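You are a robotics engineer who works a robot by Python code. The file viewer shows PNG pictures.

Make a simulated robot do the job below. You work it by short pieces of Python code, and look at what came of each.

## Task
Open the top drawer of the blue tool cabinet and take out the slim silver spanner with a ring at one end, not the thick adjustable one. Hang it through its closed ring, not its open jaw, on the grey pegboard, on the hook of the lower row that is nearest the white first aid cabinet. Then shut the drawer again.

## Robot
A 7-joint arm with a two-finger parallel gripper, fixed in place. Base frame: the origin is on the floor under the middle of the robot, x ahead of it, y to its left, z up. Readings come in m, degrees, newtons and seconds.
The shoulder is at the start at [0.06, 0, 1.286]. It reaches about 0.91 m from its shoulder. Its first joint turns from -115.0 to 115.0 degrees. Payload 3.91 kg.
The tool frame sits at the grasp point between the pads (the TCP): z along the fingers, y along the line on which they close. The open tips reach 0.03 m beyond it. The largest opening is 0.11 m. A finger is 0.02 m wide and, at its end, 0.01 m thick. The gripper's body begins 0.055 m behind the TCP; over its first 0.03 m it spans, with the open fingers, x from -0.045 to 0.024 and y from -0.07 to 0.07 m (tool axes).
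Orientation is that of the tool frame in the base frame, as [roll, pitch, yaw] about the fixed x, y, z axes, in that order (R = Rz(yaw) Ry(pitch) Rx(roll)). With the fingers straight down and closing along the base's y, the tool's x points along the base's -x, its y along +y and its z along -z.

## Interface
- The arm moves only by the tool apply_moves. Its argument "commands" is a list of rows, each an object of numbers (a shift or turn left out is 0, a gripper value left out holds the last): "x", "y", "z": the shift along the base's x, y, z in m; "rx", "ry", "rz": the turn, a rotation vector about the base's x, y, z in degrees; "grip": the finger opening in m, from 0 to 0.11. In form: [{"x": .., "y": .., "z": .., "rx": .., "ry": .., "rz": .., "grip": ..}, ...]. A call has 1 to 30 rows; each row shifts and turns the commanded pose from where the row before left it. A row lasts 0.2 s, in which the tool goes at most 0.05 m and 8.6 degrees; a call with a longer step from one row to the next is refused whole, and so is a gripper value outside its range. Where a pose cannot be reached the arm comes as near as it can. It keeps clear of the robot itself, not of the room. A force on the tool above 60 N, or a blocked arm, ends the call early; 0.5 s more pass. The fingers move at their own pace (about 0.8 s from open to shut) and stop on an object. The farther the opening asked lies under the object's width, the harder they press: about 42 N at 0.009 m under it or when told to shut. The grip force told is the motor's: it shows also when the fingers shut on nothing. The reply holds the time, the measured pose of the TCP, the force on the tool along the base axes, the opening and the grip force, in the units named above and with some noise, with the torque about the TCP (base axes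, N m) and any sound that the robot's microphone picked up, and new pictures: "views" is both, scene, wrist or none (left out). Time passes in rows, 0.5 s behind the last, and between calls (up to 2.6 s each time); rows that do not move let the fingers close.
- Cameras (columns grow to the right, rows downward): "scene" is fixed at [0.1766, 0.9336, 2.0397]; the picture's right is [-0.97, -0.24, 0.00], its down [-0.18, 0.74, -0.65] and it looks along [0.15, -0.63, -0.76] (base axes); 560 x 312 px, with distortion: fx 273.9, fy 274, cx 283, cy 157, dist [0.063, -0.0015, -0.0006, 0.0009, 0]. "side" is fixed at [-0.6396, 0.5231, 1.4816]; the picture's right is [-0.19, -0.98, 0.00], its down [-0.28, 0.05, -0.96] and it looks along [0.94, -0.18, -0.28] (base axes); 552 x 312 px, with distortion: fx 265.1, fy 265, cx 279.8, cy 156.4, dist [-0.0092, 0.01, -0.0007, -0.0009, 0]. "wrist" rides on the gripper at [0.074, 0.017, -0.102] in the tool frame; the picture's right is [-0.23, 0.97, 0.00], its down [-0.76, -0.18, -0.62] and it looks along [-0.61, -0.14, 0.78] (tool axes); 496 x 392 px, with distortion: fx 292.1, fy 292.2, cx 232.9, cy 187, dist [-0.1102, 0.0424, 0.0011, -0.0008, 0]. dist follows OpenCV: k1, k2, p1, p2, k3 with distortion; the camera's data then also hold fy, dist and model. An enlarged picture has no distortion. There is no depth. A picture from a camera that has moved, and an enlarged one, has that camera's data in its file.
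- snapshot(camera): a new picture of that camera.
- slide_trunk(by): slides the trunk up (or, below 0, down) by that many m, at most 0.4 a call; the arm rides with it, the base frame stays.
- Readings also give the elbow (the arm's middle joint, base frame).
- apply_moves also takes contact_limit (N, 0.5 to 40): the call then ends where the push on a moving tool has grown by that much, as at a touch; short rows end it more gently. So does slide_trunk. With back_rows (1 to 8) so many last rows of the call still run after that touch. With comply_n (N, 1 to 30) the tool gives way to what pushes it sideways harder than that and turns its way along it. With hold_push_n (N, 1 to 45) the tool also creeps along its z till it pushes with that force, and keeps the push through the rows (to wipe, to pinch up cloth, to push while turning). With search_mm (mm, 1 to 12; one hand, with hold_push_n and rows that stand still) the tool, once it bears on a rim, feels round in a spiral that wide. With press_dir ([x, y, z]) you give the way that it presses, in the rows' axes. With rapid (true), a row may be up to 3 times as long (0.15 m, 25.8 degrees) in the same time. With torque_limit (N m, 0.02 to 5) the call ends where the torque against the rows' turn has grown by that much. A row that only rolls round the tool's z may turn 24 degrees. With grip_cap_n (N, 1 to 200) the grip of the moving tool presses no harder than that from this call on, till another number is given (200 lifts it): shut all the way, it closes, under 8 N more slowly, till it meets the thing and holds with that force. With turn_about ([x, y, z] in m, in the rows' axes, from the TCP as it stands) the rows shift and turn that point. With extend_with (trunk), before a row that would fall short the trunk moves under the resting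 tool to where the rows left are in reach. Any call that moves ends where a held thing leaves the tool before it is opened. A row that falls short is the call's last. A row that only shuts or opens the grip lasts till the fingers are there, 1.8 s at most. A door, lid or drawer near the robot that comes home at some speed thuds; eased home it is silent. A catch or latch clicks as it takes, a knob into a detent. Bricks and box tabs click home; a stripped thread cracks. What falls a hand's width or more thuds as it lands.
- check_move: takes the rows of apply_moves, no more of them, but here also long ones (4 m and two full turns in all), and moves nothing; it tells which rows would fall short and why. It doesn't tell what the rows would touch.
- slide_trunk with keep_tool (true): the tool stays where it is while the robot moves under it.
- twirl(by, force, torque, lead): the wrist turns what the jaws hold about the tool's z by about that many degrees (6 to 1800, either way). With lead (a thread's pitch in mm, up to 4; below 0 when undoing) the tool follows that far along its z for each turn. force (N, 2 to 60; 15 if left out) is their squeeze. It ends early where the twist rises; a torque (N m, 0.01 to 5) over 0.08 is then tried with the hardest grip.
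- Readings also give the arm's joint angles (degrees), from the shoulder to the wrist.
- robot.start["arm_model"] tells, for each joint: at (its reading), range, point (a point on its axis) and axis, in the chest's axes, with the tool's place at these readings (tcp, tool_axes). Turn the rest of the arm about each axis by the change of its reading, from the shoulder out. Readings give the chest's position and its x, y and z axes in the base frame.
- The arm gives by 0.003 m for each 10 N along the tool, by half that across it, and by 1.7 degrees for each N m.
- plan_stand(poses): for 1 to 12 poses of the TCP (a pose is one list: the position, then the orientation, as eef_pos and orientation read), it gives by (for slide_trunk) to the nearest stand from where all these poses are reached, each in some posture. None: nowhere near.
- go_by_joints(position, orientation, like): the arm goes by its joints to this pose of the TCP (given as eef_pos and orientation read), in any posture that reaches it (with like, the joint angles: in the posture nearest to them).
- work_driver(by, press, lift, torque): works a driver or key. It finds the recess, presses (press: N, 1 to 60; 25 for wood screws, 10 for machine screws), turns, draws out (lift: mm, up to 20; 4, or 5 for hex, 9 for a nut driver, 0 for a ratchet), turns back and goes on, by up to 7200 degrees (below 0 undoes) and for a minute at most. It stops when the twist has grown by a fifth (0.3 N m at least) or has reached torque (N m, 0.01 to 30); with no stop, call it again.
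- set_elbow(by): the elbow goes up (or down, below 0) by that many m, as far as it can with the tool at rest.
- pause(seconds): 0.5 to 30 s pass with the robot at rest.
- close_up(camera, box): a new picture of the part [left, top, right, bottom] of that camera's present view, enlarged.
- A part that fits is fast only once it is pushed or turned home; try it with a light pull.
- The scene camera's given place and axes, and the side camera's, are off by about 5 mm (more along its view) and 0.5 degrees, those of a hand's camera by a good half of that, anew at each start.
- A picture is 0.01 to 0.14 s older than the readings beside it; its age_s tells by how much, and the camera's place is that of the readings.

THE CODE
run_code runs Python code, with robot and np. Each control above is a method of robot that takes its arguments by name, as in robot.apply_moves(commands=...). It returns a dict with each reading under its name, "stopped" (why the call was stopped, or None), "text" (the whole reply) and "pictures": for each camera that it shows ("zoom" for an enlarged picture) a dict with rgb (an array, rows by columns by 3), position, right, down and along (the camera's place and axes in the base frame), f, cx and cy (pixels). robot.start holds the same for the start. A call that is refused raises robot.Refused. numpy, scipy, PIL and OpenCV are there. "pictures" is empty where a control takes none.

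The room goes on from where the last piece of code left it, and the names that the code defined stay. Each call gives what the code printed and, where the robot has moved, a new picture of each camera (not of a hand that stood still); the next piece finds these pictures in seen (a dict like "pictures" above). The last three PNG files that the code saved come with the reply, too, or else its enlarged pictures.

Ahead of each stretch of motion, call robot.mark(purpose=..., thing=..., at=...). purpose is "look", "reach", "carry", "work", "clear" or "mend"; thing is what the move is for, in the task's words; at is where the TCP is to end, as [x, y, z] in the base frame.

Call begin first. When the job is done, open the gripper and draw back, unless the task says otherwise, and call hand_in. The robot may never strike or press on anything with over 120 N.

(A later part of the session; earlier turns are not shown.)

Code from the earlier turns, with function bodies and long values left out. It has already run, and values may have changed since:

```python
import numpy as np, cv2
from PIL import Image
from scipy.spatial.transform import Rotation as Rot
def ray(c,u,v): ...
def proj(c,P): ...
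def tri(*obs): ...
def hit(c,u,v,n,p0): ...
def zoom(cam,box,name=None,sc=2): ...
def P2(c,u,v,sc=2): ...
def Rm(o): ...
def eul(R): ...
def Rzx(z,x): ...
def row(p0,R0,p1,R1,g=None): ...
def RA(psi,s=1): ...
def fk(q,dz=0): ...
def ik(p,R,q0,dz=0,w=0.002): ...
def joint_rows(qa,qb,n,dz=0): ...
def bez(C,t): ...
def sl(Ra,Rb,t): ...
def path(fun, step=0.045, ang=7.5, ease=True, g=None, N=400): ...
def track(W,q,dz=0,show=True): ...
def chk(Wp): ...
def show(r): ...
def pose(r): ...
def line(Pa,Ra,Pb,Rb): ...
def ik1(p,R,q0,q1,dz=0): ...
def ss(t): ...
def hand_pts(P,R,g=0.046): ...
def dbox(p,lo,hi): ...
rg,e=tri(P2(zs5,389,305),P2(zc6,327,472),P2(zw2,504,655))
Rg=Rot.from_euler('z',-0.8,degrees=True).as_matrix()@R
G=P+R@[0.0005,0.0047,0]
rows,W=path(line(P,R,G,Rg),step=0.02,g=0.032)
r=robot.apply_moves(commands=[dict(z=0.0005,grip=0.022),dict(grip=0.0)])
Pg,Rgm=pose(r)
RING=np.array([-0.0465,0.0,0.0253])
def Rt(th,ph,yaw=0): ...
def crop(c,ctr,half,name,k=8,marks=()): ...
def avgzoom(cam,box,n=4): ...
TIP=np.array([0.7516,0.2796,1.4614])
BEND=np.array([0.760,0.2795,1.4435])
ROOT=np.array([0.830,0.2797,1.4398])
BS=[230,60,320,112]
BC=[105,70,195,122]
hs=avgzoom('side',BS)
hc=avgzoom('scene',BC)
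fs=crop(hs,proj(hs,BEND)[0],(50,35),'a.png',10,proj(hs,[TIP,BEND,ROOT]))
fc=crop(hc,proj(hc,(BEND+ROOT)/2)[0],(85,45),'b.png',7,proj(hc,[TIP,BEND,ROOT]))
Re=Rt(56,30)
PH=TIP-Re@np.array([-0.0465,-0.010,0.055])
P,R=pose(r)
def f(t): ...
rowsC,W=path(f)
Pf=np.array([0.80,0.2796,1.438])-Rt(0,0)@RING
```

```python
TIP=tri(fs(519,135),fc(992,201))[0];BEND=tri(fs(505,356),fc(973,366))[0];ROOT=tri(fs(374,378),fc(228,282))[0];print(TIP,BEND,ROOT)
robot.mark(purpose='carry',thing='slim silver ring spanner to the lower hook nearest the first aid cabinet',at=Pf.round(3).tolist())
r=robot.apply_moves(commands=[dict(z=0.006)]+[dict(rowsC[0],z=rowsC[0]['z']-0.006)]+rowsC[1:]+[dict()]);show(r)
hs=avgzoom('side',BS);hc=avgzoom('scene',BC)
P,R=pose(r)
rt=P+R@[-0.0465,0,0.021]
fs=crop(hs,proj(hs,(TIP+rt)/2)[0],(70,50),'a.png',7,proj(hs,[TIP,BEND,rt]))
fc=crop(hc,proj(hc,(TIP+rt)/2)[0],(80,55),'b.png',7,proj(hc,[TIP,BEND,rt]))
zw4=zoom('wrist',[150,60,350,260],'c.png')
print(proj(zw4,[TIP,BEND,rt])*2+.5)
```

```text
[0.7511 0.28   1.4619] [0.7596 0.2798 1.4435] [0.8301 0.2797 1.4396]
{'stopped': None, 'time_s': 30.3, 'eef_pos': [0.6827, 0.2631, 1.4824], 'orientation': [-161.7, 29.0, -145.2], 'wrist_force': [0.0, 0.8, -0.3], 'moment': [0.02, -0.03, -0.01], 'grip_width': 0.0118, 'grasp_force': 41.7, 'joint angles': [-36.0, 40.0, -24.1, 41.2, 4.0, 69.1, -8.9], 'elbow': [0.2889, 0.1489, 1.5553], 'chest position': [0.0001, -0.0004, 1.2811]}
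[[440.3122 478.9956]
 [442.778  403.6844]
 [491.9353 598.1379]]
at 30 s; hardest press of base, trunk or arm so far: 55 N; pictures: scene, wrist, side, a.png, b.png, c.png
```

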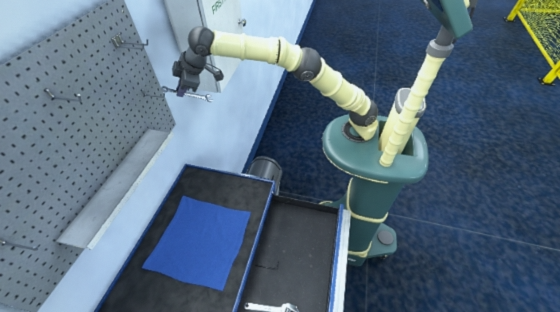

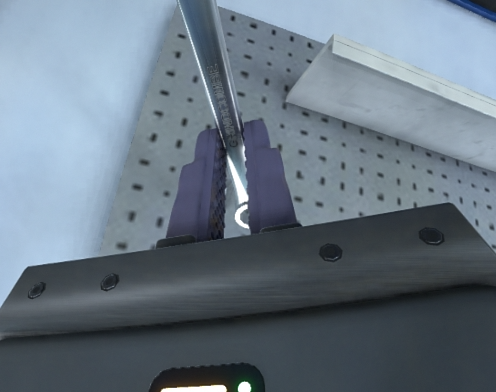

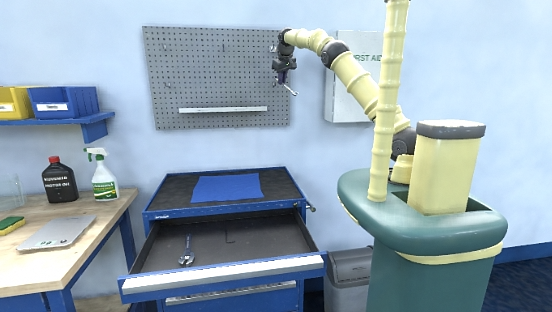

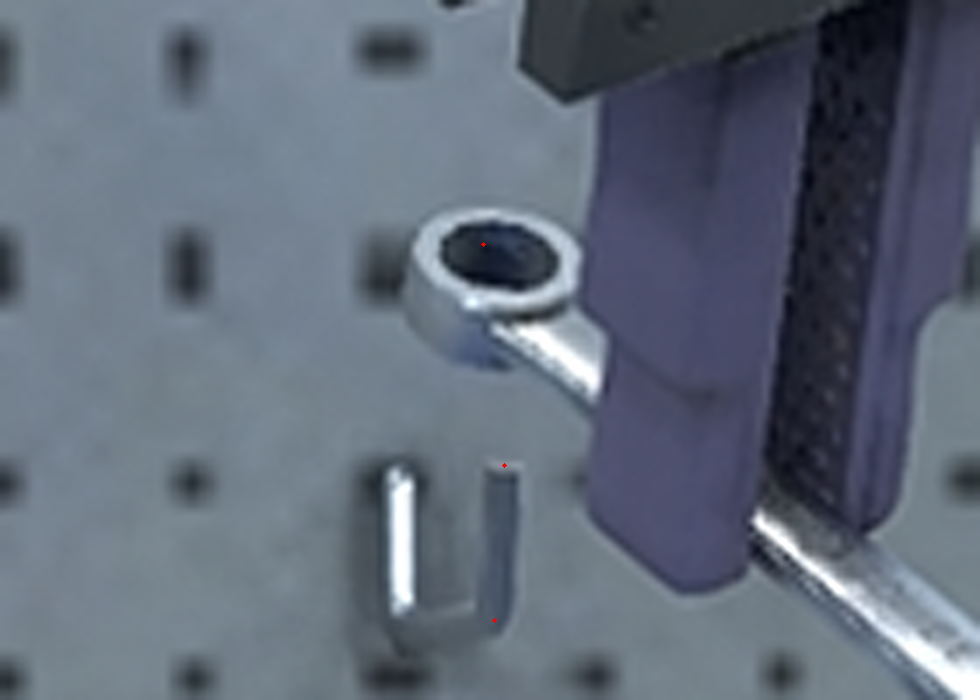

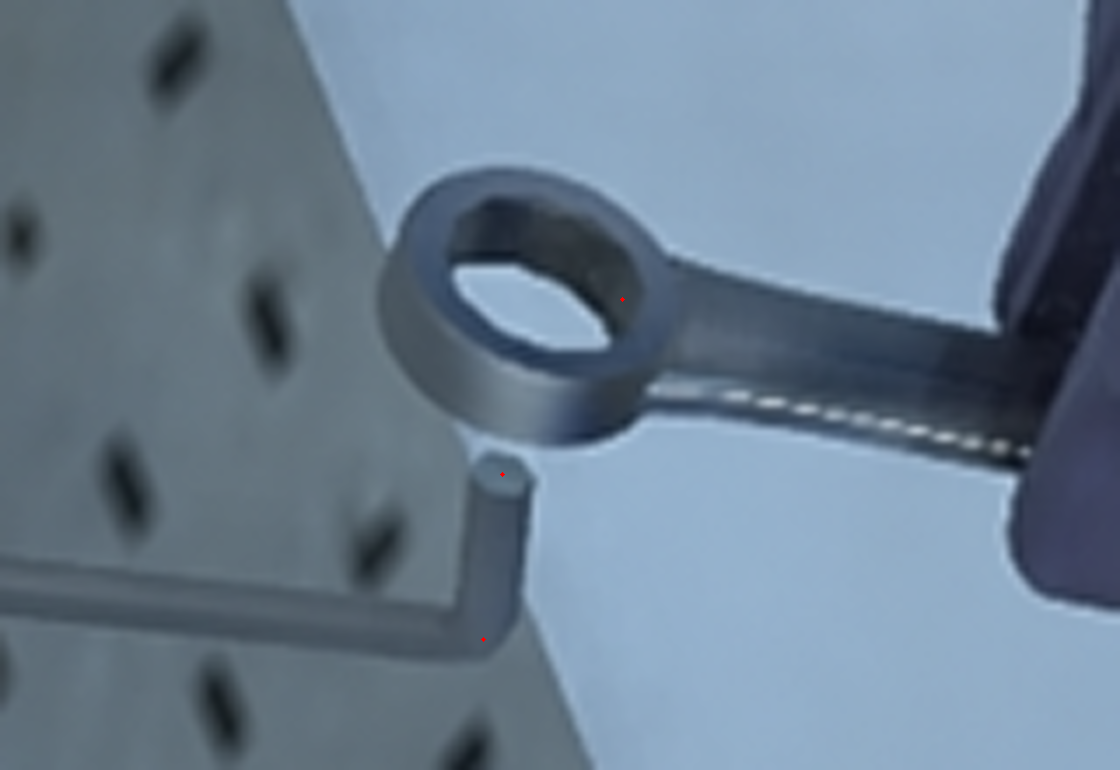

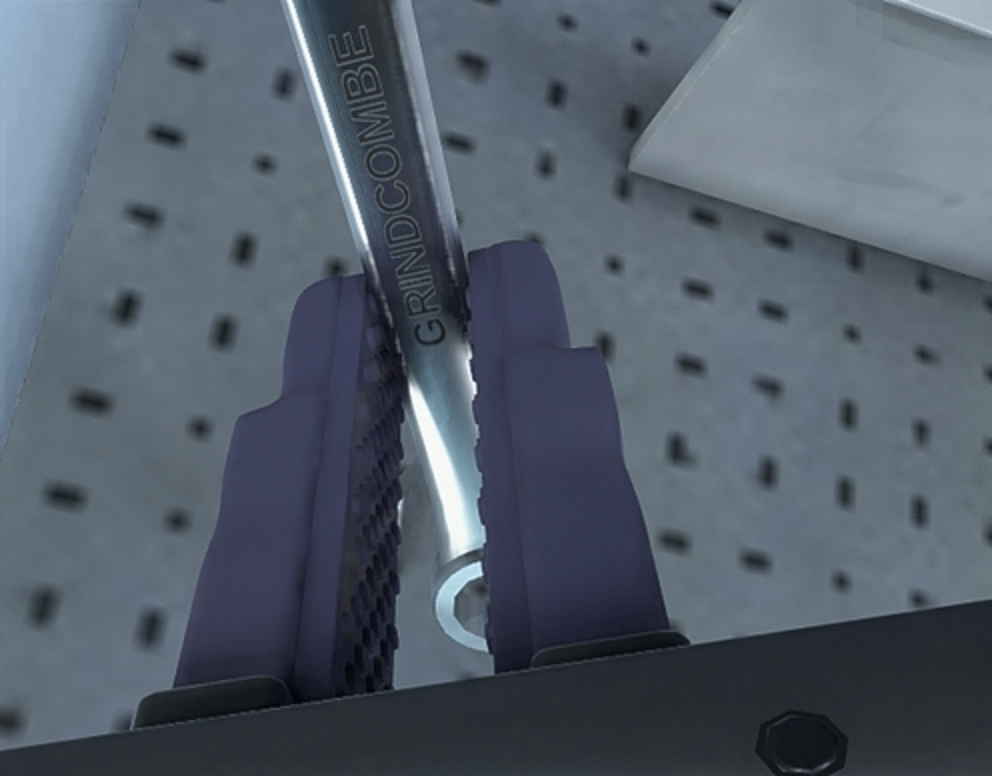

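```python
rc,e=tri(fs(499,255),fc(545,274));print(rc,e,'kin',rt,'offset',rc-rt)
OFF=rc-rt
TIPr,BENDr,ROOTr=TIP-OFF,BEND-OFF,ROOT-OFF
print(TIPr,BENDr,ROOTr,'tip in tool',R.T@(TIPr-P))
print(proj(zw4,[TIPr,BENDr,ROOTr,ROOTr+[0.003,0,0.02]])*2+.5+[3,16])
# overlay ring model
def ringpts(P,R,off=0):
    a=np.linspace(0,2*np.pi,24,endpoint=False);L=[]
    for rad,z in((0.0107,0.021),(0.0069,0.021),(0.0107,0.0295)):
        L+=[[-0.0465+rad*np.cos(x),rad*np.sin(x),z] for x in a]
    return P+np.array(L)@R.T+off
fs=crop(hs,proj(hs,(TIP+rt)/2)[0],(70,50),'a.png',7,proj(hs,ringpts(P,R,OFF)))
fc=crop(hc,proj(hc,(TIP+rt)/2)[0],(80,55),'b.png',7,proj(hc,ringpts(P,R,OFF)))
print('shelf',hit(*P2(zw4,630-3,170-16),[1,0,0],[0.833,0,0]))
```

```text
[0.7368 0.283  1.4861] [0.0001, 0.0001] kin [0.7278 0.2864 1.4875] offset [ 0.009  -0.0034 -0.0014]
[0.7421 0.2834 1.4632] [0.7506 0.2832 1.4449] [0.8211 0.2831 1.4409] tip in tool [-0.0435 -0.0019  0.0491]
[[473.7646 491.8048]
 [474.3026 413.699 ]
 [396.7389 500.4385]
 [380.3767 579.9718]]
shelf [0.833  0.3375 1.3165]
at 30 s; hardest press of base, trunk or arm so far: 55 N; pictures: a.png, b.png
```

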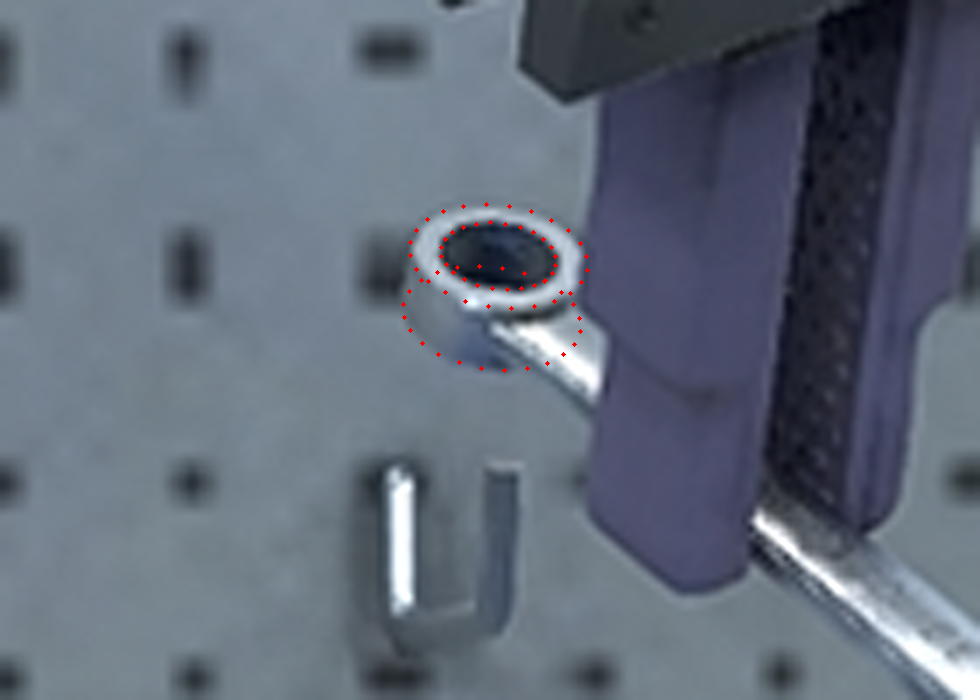

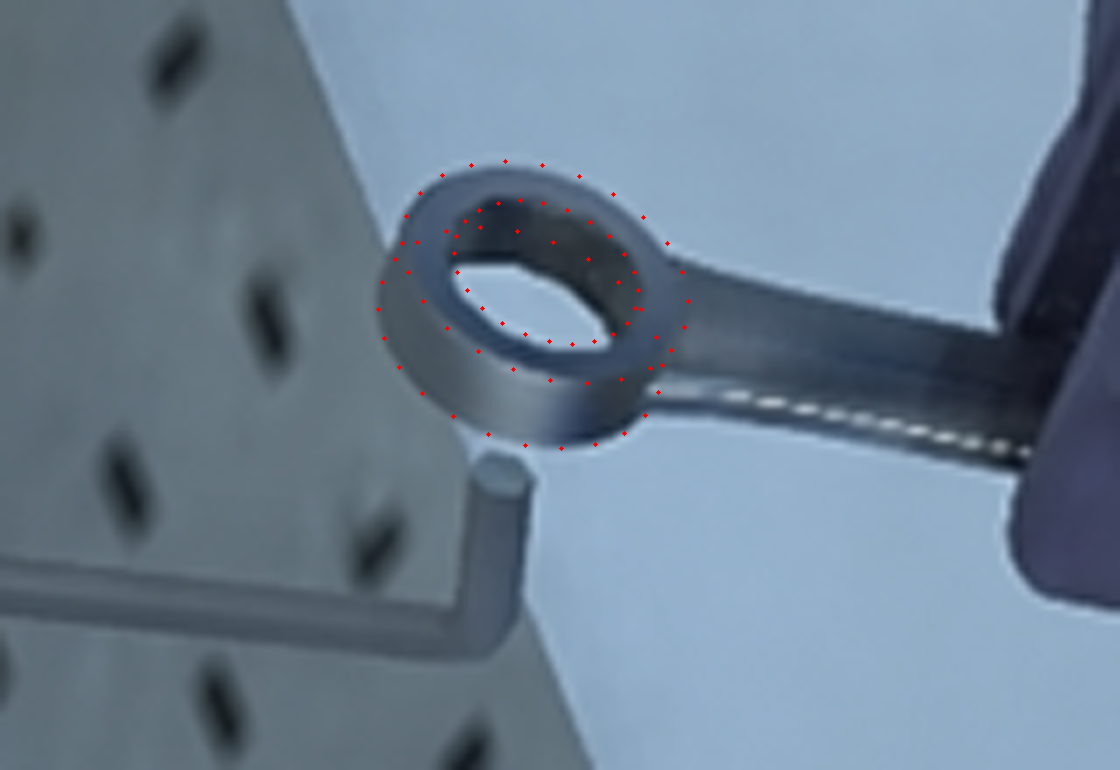

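```python
d1=(BENDr-TIPr)/np.linalg.norm(BENDr-TIPr);d2=(ROOTr-BENDr)/np.linalg.norm(ROOTr-BENDr)
L1=np.linalg.norm(BENDr-TIPr);print(d1,d2,L1)
wire=np.array([TIPr+d1*s for s in np.arange(0,L1,0.0004)]+[BENDr+d2*s for s in np.arange(0,0.07,0.0004)])
def clear(c,R):
    q=(wire-c)@R;rho=np.hypot(q[:,0],q[:,1]);z=np.abs(q[:,2])
    dr=np.maximum(0.0067-rho,rho-0.0107);dz_=z-0.00425
    d=np.where((dr>0)|(dz_>0),np.hypot(np.maximum(dr,0),np.maximum(dz_,0)),np.maximum(dr,dz_))
    return d.min()-0.0025
def sched(s):  # s: arc length from the bend
    k=0.004
    a=0.5*(s-np.sqrt(s*s+k*k));b=0.5*(s+np.sqrt(s*s+k*k))
    c=BENDr+d1*a+d2*b
    th=np.interp(s,[-0.012,-0.006,0,0.006,0.014,0.035],[56,48,34,21,11,0])
    ph=np.interp(s,[0.006,0.038],[30,0])
    return c,Rt(th,ph)
print([ (round(s*1000),round(float(clear(*sched(s)))*1000,1)) for s in np.arange(-0.028,0.042,0.002)])
def tcp(s):
    c,Q=sched(s);return c-Q@RING,Q
Pa,Ra=tcp(-L1-0.007)
rows,W=path(line(P,R,Pa,Ra),step=0.008)
robot.mark(purpose='carry',thing='ring of the spanner over the hook tip',at=tcp(0.04)[0].round(3).tolist())
r=robot.apply_moves(commands=rows+[dict()]);show(r);print(Pa)
def look(r,k=7):
    global hs,hc,fs,fc
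    hs=avgzoom('side',BS,3);hc=avgzoom('scene',BC,3);P,R=pose(r);c=P+R@RING
    m=ringpts(P,R,OFF)[::2]
    fs=crop(hs,proj(hs,c+OFF)[0],(70,50),'a.png',k,proj(hs,m))
    fc=crop(hc,proj(hc,c+OFF)[0],(80,55),'b.png',k,proj(hc,m))
    print('ring centre',c,'from tip',c-TIPr,'from bend',c-BENDr,'clear',clear(c,R))
look(r)
```

```text
[ 0.4204 -0.0106 -0.9073] [ 0.9984 -0.0013 -0.056 ] 0.020213823200583965
[(-28, 3.9), (-26, 3.3), (-24, 3.3), (-22, 3.3), (-20, 3.3), (-18, 3.2), (-16, 3.2), (-14, 3.2), (-12, 3.2), (-10, 2.8), (-8, 2.5), (-6, 2.1), (-4, 1.9), (-2, 2.0), (0, 2.1), (2, 2.0), (4, 1.9), (6, 2.0), (8, 2.4), (10, 2.8), (12, 3.0), (14, 3.3), (16, 3.4), (18, 3.6), (20, 3.7), (22, 3.8), (24, 3.9), (26, 4.0), (28, 4.0), (30, 4.0), (32, 4.0), (34, 3.9), (36, 3.9), (38, 3.9), (40, 3.9)]
{'stopped': None, 'time_s': 31.6, 'eef_pos': [0.6932, 0.2619, 1.4686], 'orientation': [-161.3, 28.8, -144.9], 'wrist_force': [-0.8, -0.6, -0.4], 'moment': [-0.01, 0.0, -0.02], 'grip_width': 0.0118, 'grasp_force': 42.2, 'joint angles': [-35.5, 41.0, -24.0, 42.0, 3.9, 67.3, -9.2], 'elbow': [0.2959, 0.15, 1.5559], 'chest position': [0.0006, -0.0002, 1.281]}
[0.6917 0.2602 1.4682]
ring centre [0.7406 0.2853 1.47  ] from tip [-0.0014  0.0019  0.0068] from bend [-0.0099  0.0021  0.0251] clear 0.0015912586623911822
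at 32 s; hardest press of base, trunk or arm so far: 55 N; pictures: scene, wrist, side, a.png, b.png
```

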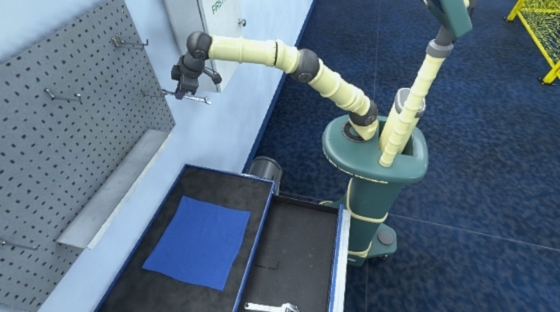

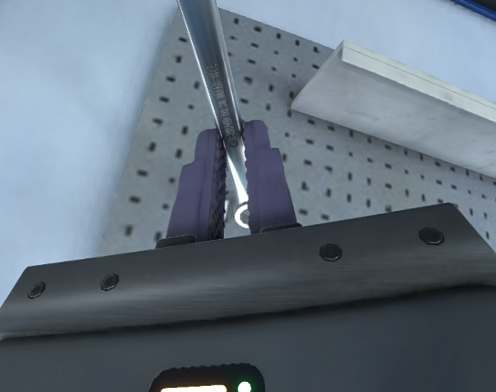

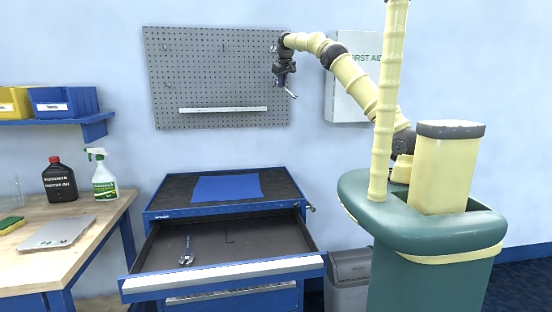

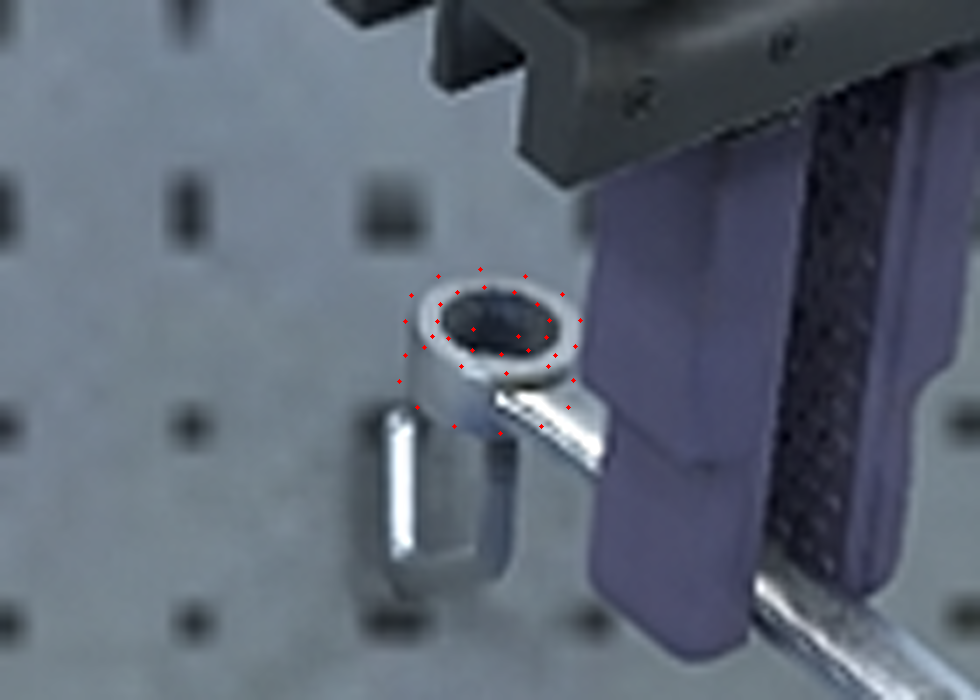

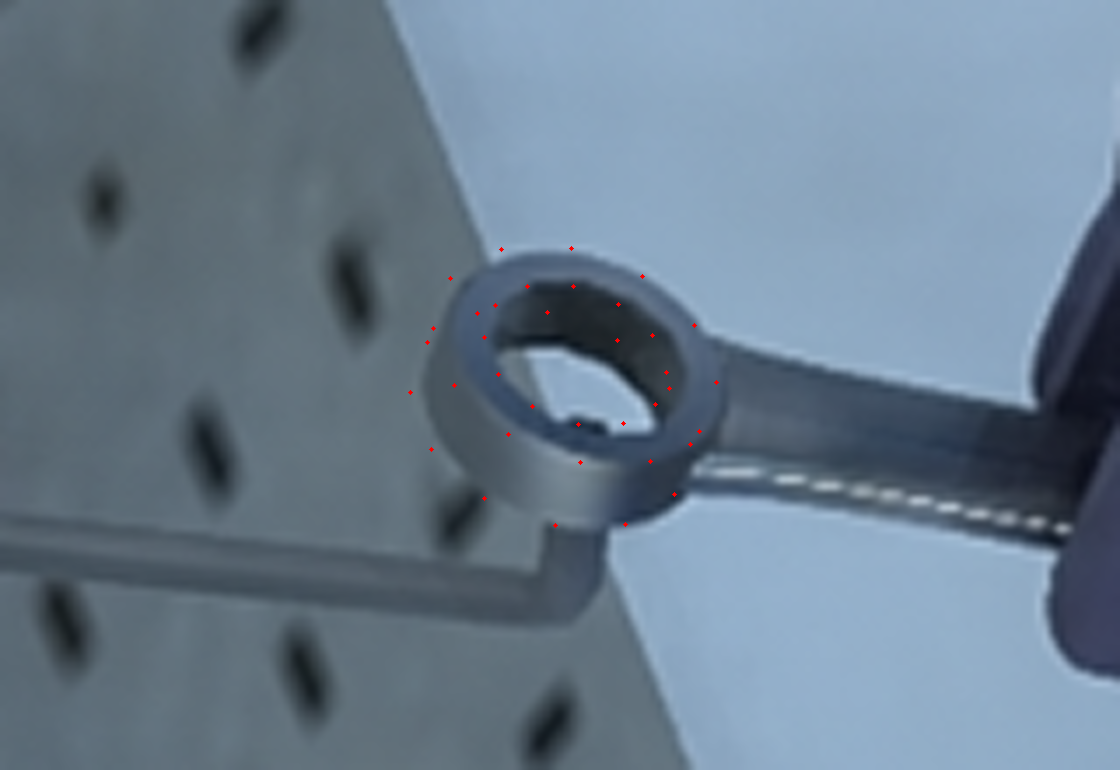

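```python
rc,e=tri(fs(501,323),fc(590,359));P,R=pose(r)
Rc=sl(R,Rt(56,30),0.5)
cen=rc+Rc[:,2]*0.0043-OFF
want=sched(-L1-0.007)[0]
print(cen,want,cen-want,e)
Pc=cen-Rc@RING
# first remove the sideways error, then run down the tip
S_=[-L1-0.004,-L1,-0.016,-0.012,-0.009]
W=[(Pc,Rc)]+[tcp(s) for s in S_]
rows=[row(a[0],a[1],b[0],b[1]) for a,b in zip(W[:-1],W[1:])]
print([{k:round(v,4) for k,v in x.items()} for x in rows])
r=robot.apply_moves(commands=rows,contact_limit=4);show(r)
look(r)
```

```text
[0.7398 0.2846 1.4696] [0.7392 0.2835 1.4697] [ 0.0006  0.0012 -0.0001] [0.0002, 0.0002]
[{'x': 0.0007, 'y': -0.0011, 'z': -0.0026, 'rx': 0.0699, 'ry': -0.0518, 'rz': -0.1079}, {'x': 0.0017, 'y': -0.0, 'z': -0.0036, 'rx': 0.0, 'ry': 0.0, 'rz': 0.0}, {'x': 0.0018, 'y': -0.0, 'z': -0.0038, 'rx': 0.0, 'ry': 0.0, 'rz': 0.0}, {'x': 0.0017, 'y': -0.0, 'z': -0.0036, 'rx': 0.0, 'ry': 0.0, 'rz': 0.0}, {'x': 0.0015, 'y': -0.0, 'z': -0.0059, 'rx': -0.0, 'ry': -4.0, 'rz': -0.0}]
{'stopped': None, 'time_s': 33.1, 'eef_pos': [0.6988, 0.2598, 1.4495], 'orientation': [-158.6, 32.3, -143.6], 'wrist_force': [-0.6, -0.5, 0.3], 'moment': [0.0, -0.01, -0.01], 'grip_width': 0.0118, 'grasp_force': 41.4, 'joint angles': [-39.1, 38.8, -27.8, 52.6, 4.3, 55.7, -9.0], 'elbow': [0.2787, 0.1554, 1.5685], 'chest position': [0.0007, -0.0006, 1.2831]}
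ring centre [0.746  0.2832 1.4544] from tip [ 0.004  -0.0002 -0.0088] from bend [-0.0045 -0.      0.0096] clear 0.002939762747860114
at 33 s; hardest press of base, trunk or arm so far: 55 N; pictures: scene, wrist, side, a.png, b.png
```

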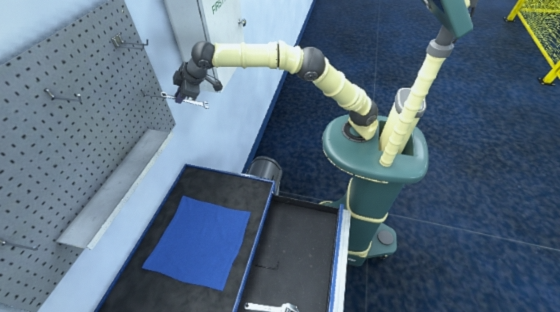

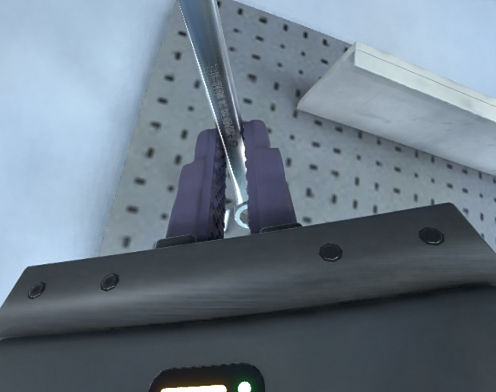

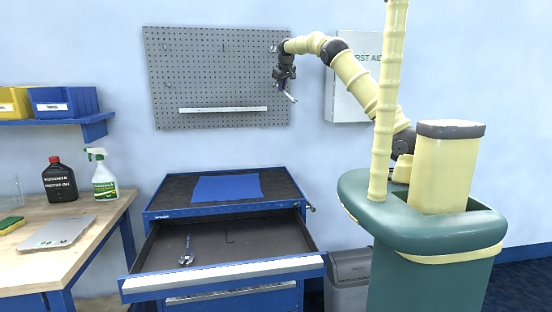

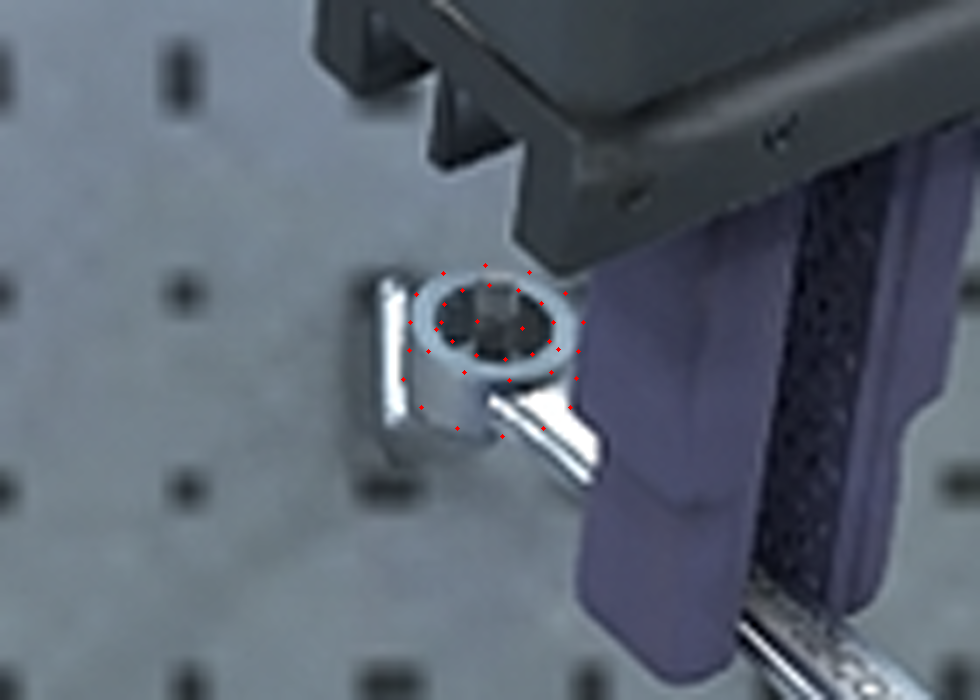

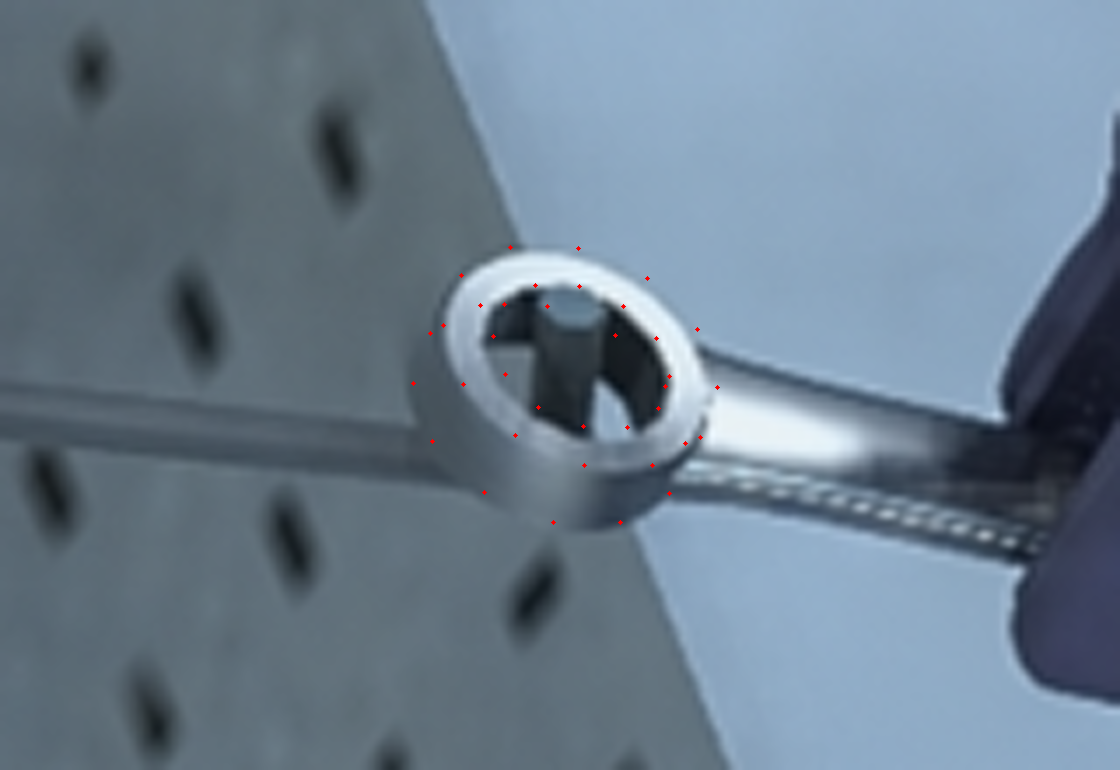

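```python
rc,e=tri(fs(493,322),fc(576,363));Rc=sched(-0.009)[1]
cen=rc+Rc[:,2]*0.0043-OFF;print(cen-sched(-0.009)[0],e)
W=[(cen-Rc@RING,Rc)]+[tcp(s) for s in (-0.007,-0.005,-0.0033,-0.0016,0,0.0016,0.0033,0.005,0.007,0.010,0.0135,0.017)]
rows=[row(a[0],a[1],b[0],b[1]) for a,b in zip(W[:-1],W[1:])]
W2=[tcp(s) for s in (0.017,0.021,0.026,0.031,0.036,0.04)]
rows2=[row(a[0],a[1],b[0],b[1]) for a,b in zip(W2[:-1],W2[1:])]
print(robot.check_move(commands=rows+rows2)['text'])
r=robot.apply_moves(commands=rows,contact_limit=5);show(r)
look(r)
```

```text
[-0.0009  0.0004  0.0009] [0.0001, 0.0001]
every row is in reach
{'stopped': None, 'time_s': 36.2, 'eef_pos': [0.7368, 0.2687, 1.4044], 'orientation': [-115.8, 68.4, -114.3], 'wrist_force': [0.2, 0.0, -0.9], 'moment': [0.01, 0.0, 0.0], 'grip_width': 0.0118, 'grasp_force': 42.0, 'joint angles': [-64.7, 53.2, -65.6, 86.0, 7.0, -10.1, 21.4], 'elbow': [0.2262, 0.2728, 1.5038], 'chest position': [0.0008, -0.0004, 1.283]}
ring centre [0.7688 0.2843 1.4436] from tip [ 0.0267  0.0009 -0.0196] from bend [ 0.0182  0.0011 -0.0013] clear 0.002874478276131742
at 36 s; hardest press of base, trunk or arm so far: 55 N; pictures: scene, wrist, side, a.png, b.png
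```

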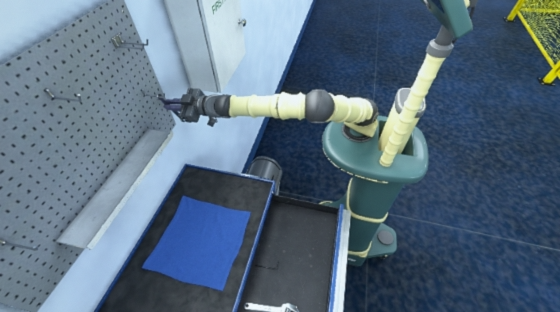

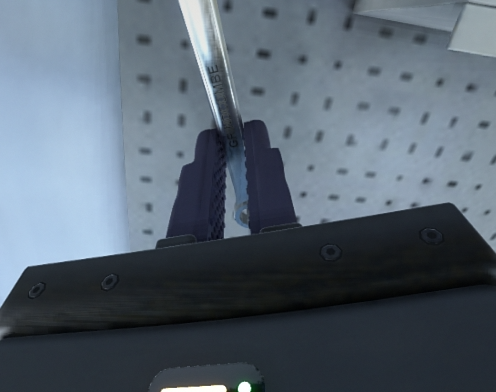

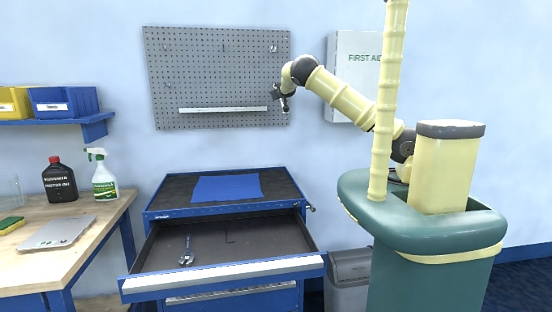

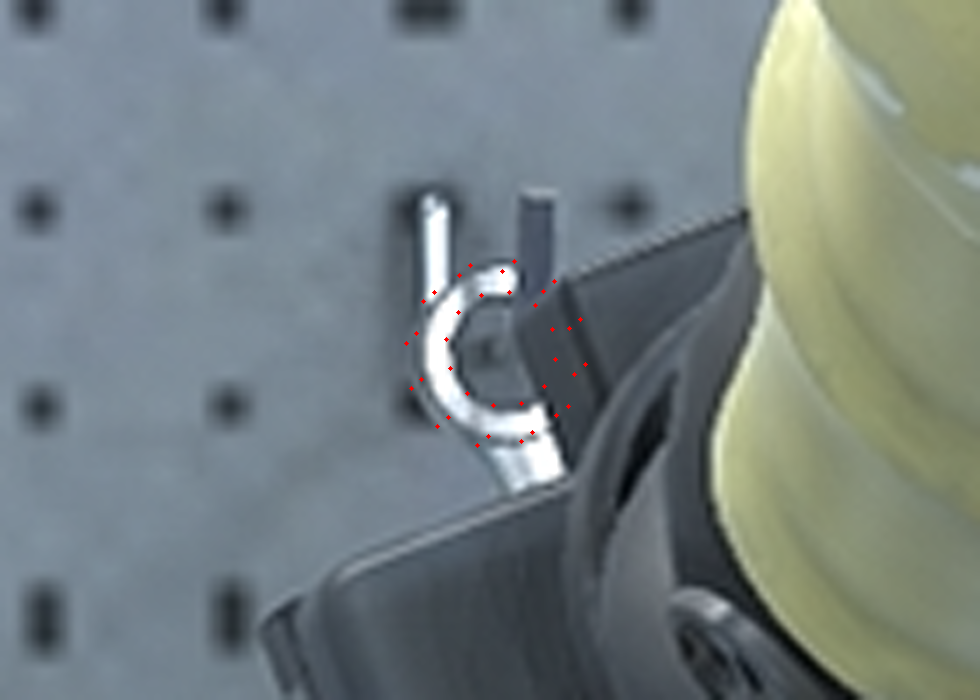

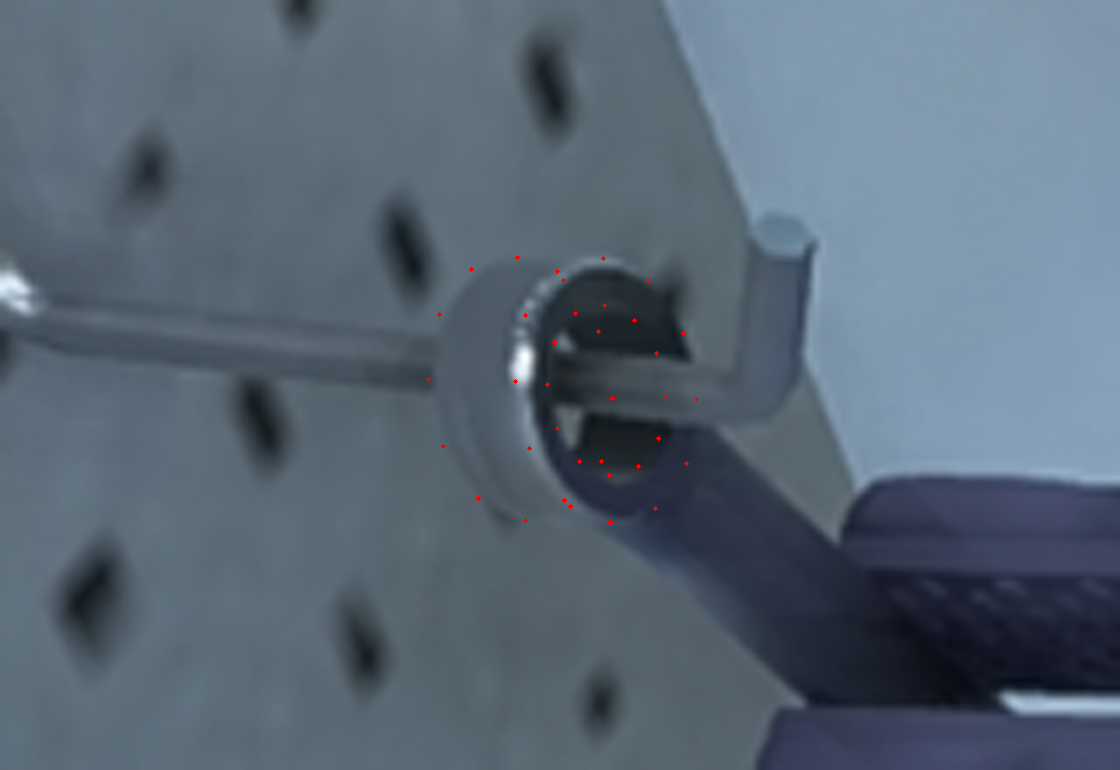

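```python
W2=[tcp(s) for s in (0.017,0.021,0.026,0.031,0.036,0.04)]
W2=[(p+[0,0,-0.0025*i/5],q) for i,(p,q) in enumerate(W2)]
rows2=[row(a[0],a[1],b[0],b[1]) for a,b in zip(W2[:-1],W2[1:])]
robot.mark(purpose='carry',thing='slim silver ring spanner onto the hook',at=W2[-1][0].round(3).tolist())
r=robot.apply_moves(commands=rows2+[dict(z=-0.0006)]*2,contact_limit=3);show(r)
look(r)
```

```text
{'stopped': "stopped in row 7: the force on the tool changed by as much as was asked; the commanded pose now lies on the row's line, as far along as the tool got", 'time_s': 38.9, 'eef_pos': [0.7671, 0.2835, 1.3929], 'orientation': [20.1, 89.7, 20.1], 'wrist_force': [-0.5, 0.5, 1.3], 'moment': [-0.03, -0.02, -0.01], 'grip_width': 0.0118, 'grasp_force': 42.0, 'joint angles': [-62.7, 63.2, -69.3, 80.3, 25.9, -16.4, 32.4], 'elbow': [0.2544, 0.2963, 1.4473], 'chest position': [0.0006, -0.0006, 1.283]}
ring centre [0.7922 0.2834 1.4395] from tip [ 0.0501  0.     -0.0237] from bend [ 0.0416  0.0002 -0.0054] clear 0.0008933421019845923
at 39 s; hardest press of base, trunk or arm so far: 55 N; pictures: scene, wrist, side, a.png, b.png
```

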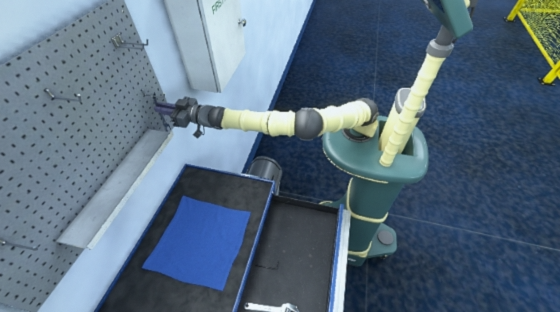

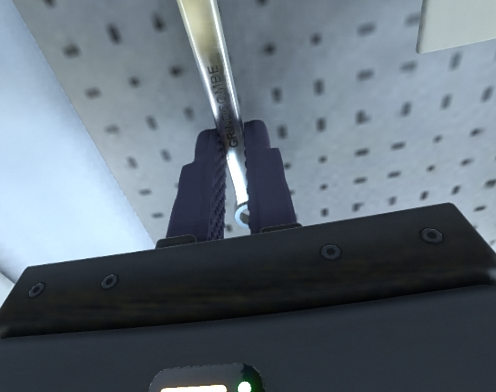

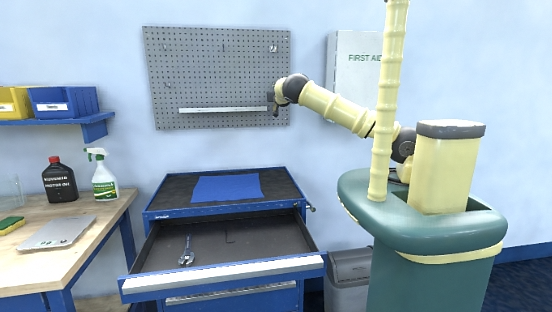

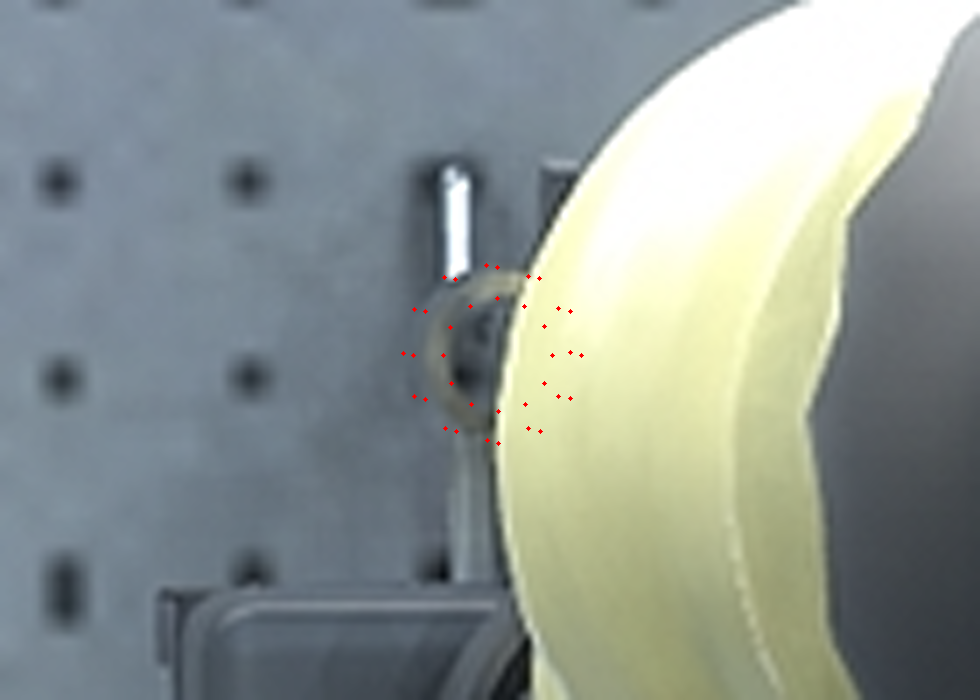

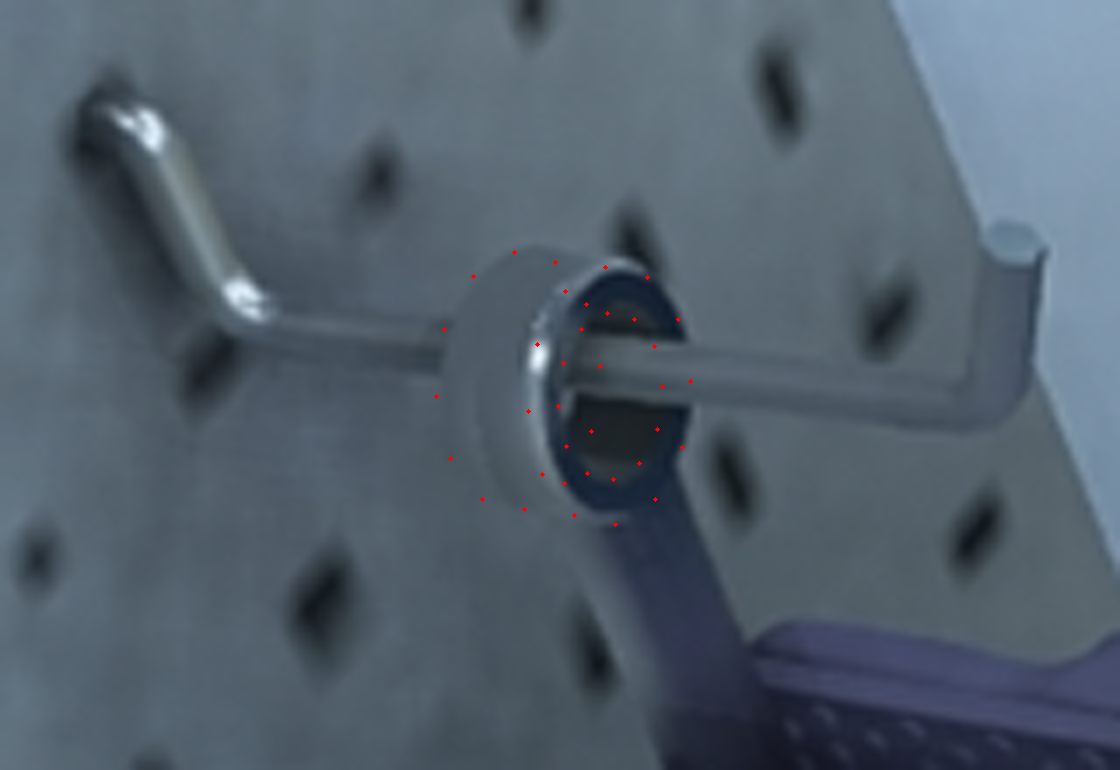

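```python
P,R=pose(r)
PB=P+[-0.075,0,0]
Rs=Rt(80,0)
PS=np.array([-0.010,0.535,0.941])
def f(t): return bez([PB,[0.42,0.33,1.37],[0.12,0.53,1.22],[-0.035,0.54,1.10],PS],t),sl(R,Rs,ss(t/0.8))
rowsD,W=path(f)
back=[dict(x=-0.012),dict(x=-0.028),dict(x=-0.035)]
print(len(rowsD),robot.check_move(commands=back+rowsD+[dict(x=0.35)])['text'])
track(W,np.array(r['joint angles']))
print([round(float(dbox(hand_pts(a,b,0.036),[0.024,0.23,0.84],[0.085,0.87,0.93])),3) for a,b in W])
robot.mark(purpose='clear',thing='slim silver ring spanner on the hook',at=PB.round(3).tolist())
r=robot.apply_moves(commands=[dict(grip=0.036)]+back);show(r)
zs6=zoom('side',[230,65,320,130],'a.png')
zc7=zoom('scene',[115,80,205,145],'b.png')
zc8=zoom('scene',[290,195,400,290],'c.png')
```

```text
22 every row is in reach
[0.692 0.284 1.393] [ 1. -0.  0.] [-74.  59. -72.  97.  26. -23.  32.] 0.0
[0.668 0.288 1.391] [ 1. -0.  0.] [-78.  59. -73. 101.  27. -23.  32.] 0.0
[0.625 0.298 1.385] [ 1.    0.   -0.02] [-85.  58. -76. 107.  28. -23.  31.] 0.0
[0.582 0.31  1.377] [ 1.    0.   -0.06] [-93.  58. -78. 112.  30. -21.  31.] 0.0
[0.54  0.323 1.367] [ 0.99  0.   -0.11] [-100.   59.  -81.  116.   32.  -17.   30.] 0.0
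[0.499 0.338 1.356] [ 0.99  0.   -0.17] [-107.   60.  -84.  119.   34.  -11.   30.] 0.0
[0.459 0.353 1.344] [ 0.97  0.   -0.24] [-112.   52.  -78.  120.   75.  -13.  -13.] 0.01
[0.419 0.369 1.331] [ 0.95  0.   -0.32] [-112.   40.  -64.  120.   93.  -27.  -35.] 0.0
[0.379 0.385 1.316] [ 0.92  0.   -0.4 ] [-112.   35.  -55.  119.  104.  -33.  -45.] 0.0
[0.341 0.401 1.301] [ 0.87  0.   -0.49] [-112.   33.  -48.  118.  113.  -37.  -52.] 0.0
[0.302 0.417 1.284] [ 0.82  0.   -0.57] [-111.   31.  -42.  116.  122.  -40.  -57.] 0.0
[0.265 0.433 1.266] [ 0.76  0.   -0.65] [-110.   31.  -36.  113.  131.  -42.  -62.] 0.0
[0.227 0.449 1.246] [ 0.68  0.   -0.73] [-109.   32.  -30.  111.  138.  -43.  -65.] 0.0
[0.191 0.464 1.225] [ 0.6  0.  -0.8] [-107.   33.  -25.  108.  145.  -44.  -68.] 0.0
[0.155 0.479 1.202] [ 0.51  0.   -0.86] [-105.   35.  -19.  105.  152.  -44.  -70.] 0.0
[0.12  0.493 1.178] [ 0.41  0.   -0.91] [-103.   38.  -14.  102.  157.  -44.  -72.] 0.0
[0.087 0.506 1.15 ] [ 0.32  0.   -0.95] [-101.   41.  -10.  100.  162.  -43.  -73.] 0.0
[0.056 0.517 1.12 ] [ 0.24  0.   -0.97] [-99.  44.  -5.  97. 164. -41. -72.] 0.0
[0.028 0.526 1.086] [ 0.19  0.   -0.98] [-98.  49.  -1.  95. 164. -39. -70.] 0.0
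[0.005 0.532 1.048] [ 0.17 -0.   -0.98] [-100.   54.   -0.   92.  164.  -37.  -67.] 0.0
[-0.009  0.535  1.006] [ 0.17 -0.   -0.98] [-102.   59.   -1.   90.  164.  -34.  -65.] 0.0
[-0.012  0.536  0.961] [ 0.17 -0.   -0.98] [-102.   65.   -2.   87.  164.  -31.  -64.] 0.0
[-0.01   0.535  0.941] [ 0.17 -0.   -0.98] [-102.   67.   -2.   86.  164.  -30.  -64.] 0.0
[0.598, 0.578, 0.541, 0.506, 0.472, 0.441, 0.414, 0.391, 0.373, 0.353, 0.336, 0.324, 0.316, 0.289, 0.253, 0.22, 0.189, 0.159, 0.125, 0.09, 0.051, 0.021, 0.019]
{'stopped': None, 'time_s': 40.4, 'eef_pos': [0.6925, 0.2829, 1.3927], 'orientation': [27.7, 89.8, 28.0], 'wrist_force': [0.7, 0.0, -0.7], 'moment': [0.0, -0.02, 0.01], 'grip_width': 0.0361, 'grasp_force': 0.0, 'joint angles': [-74.1, 58.2, -71.5, 97.2, 25.6, -23.2, 31.2], 'elbow': [0.1885, 0.316, 1.477], 'chest position': [0.0009, -0.0006, 1.283]}
at 40 s; hardest press of base, trunk or arm so far: 55 N; pictures: scene, wrist, side, a.png, b.png, c.png
```

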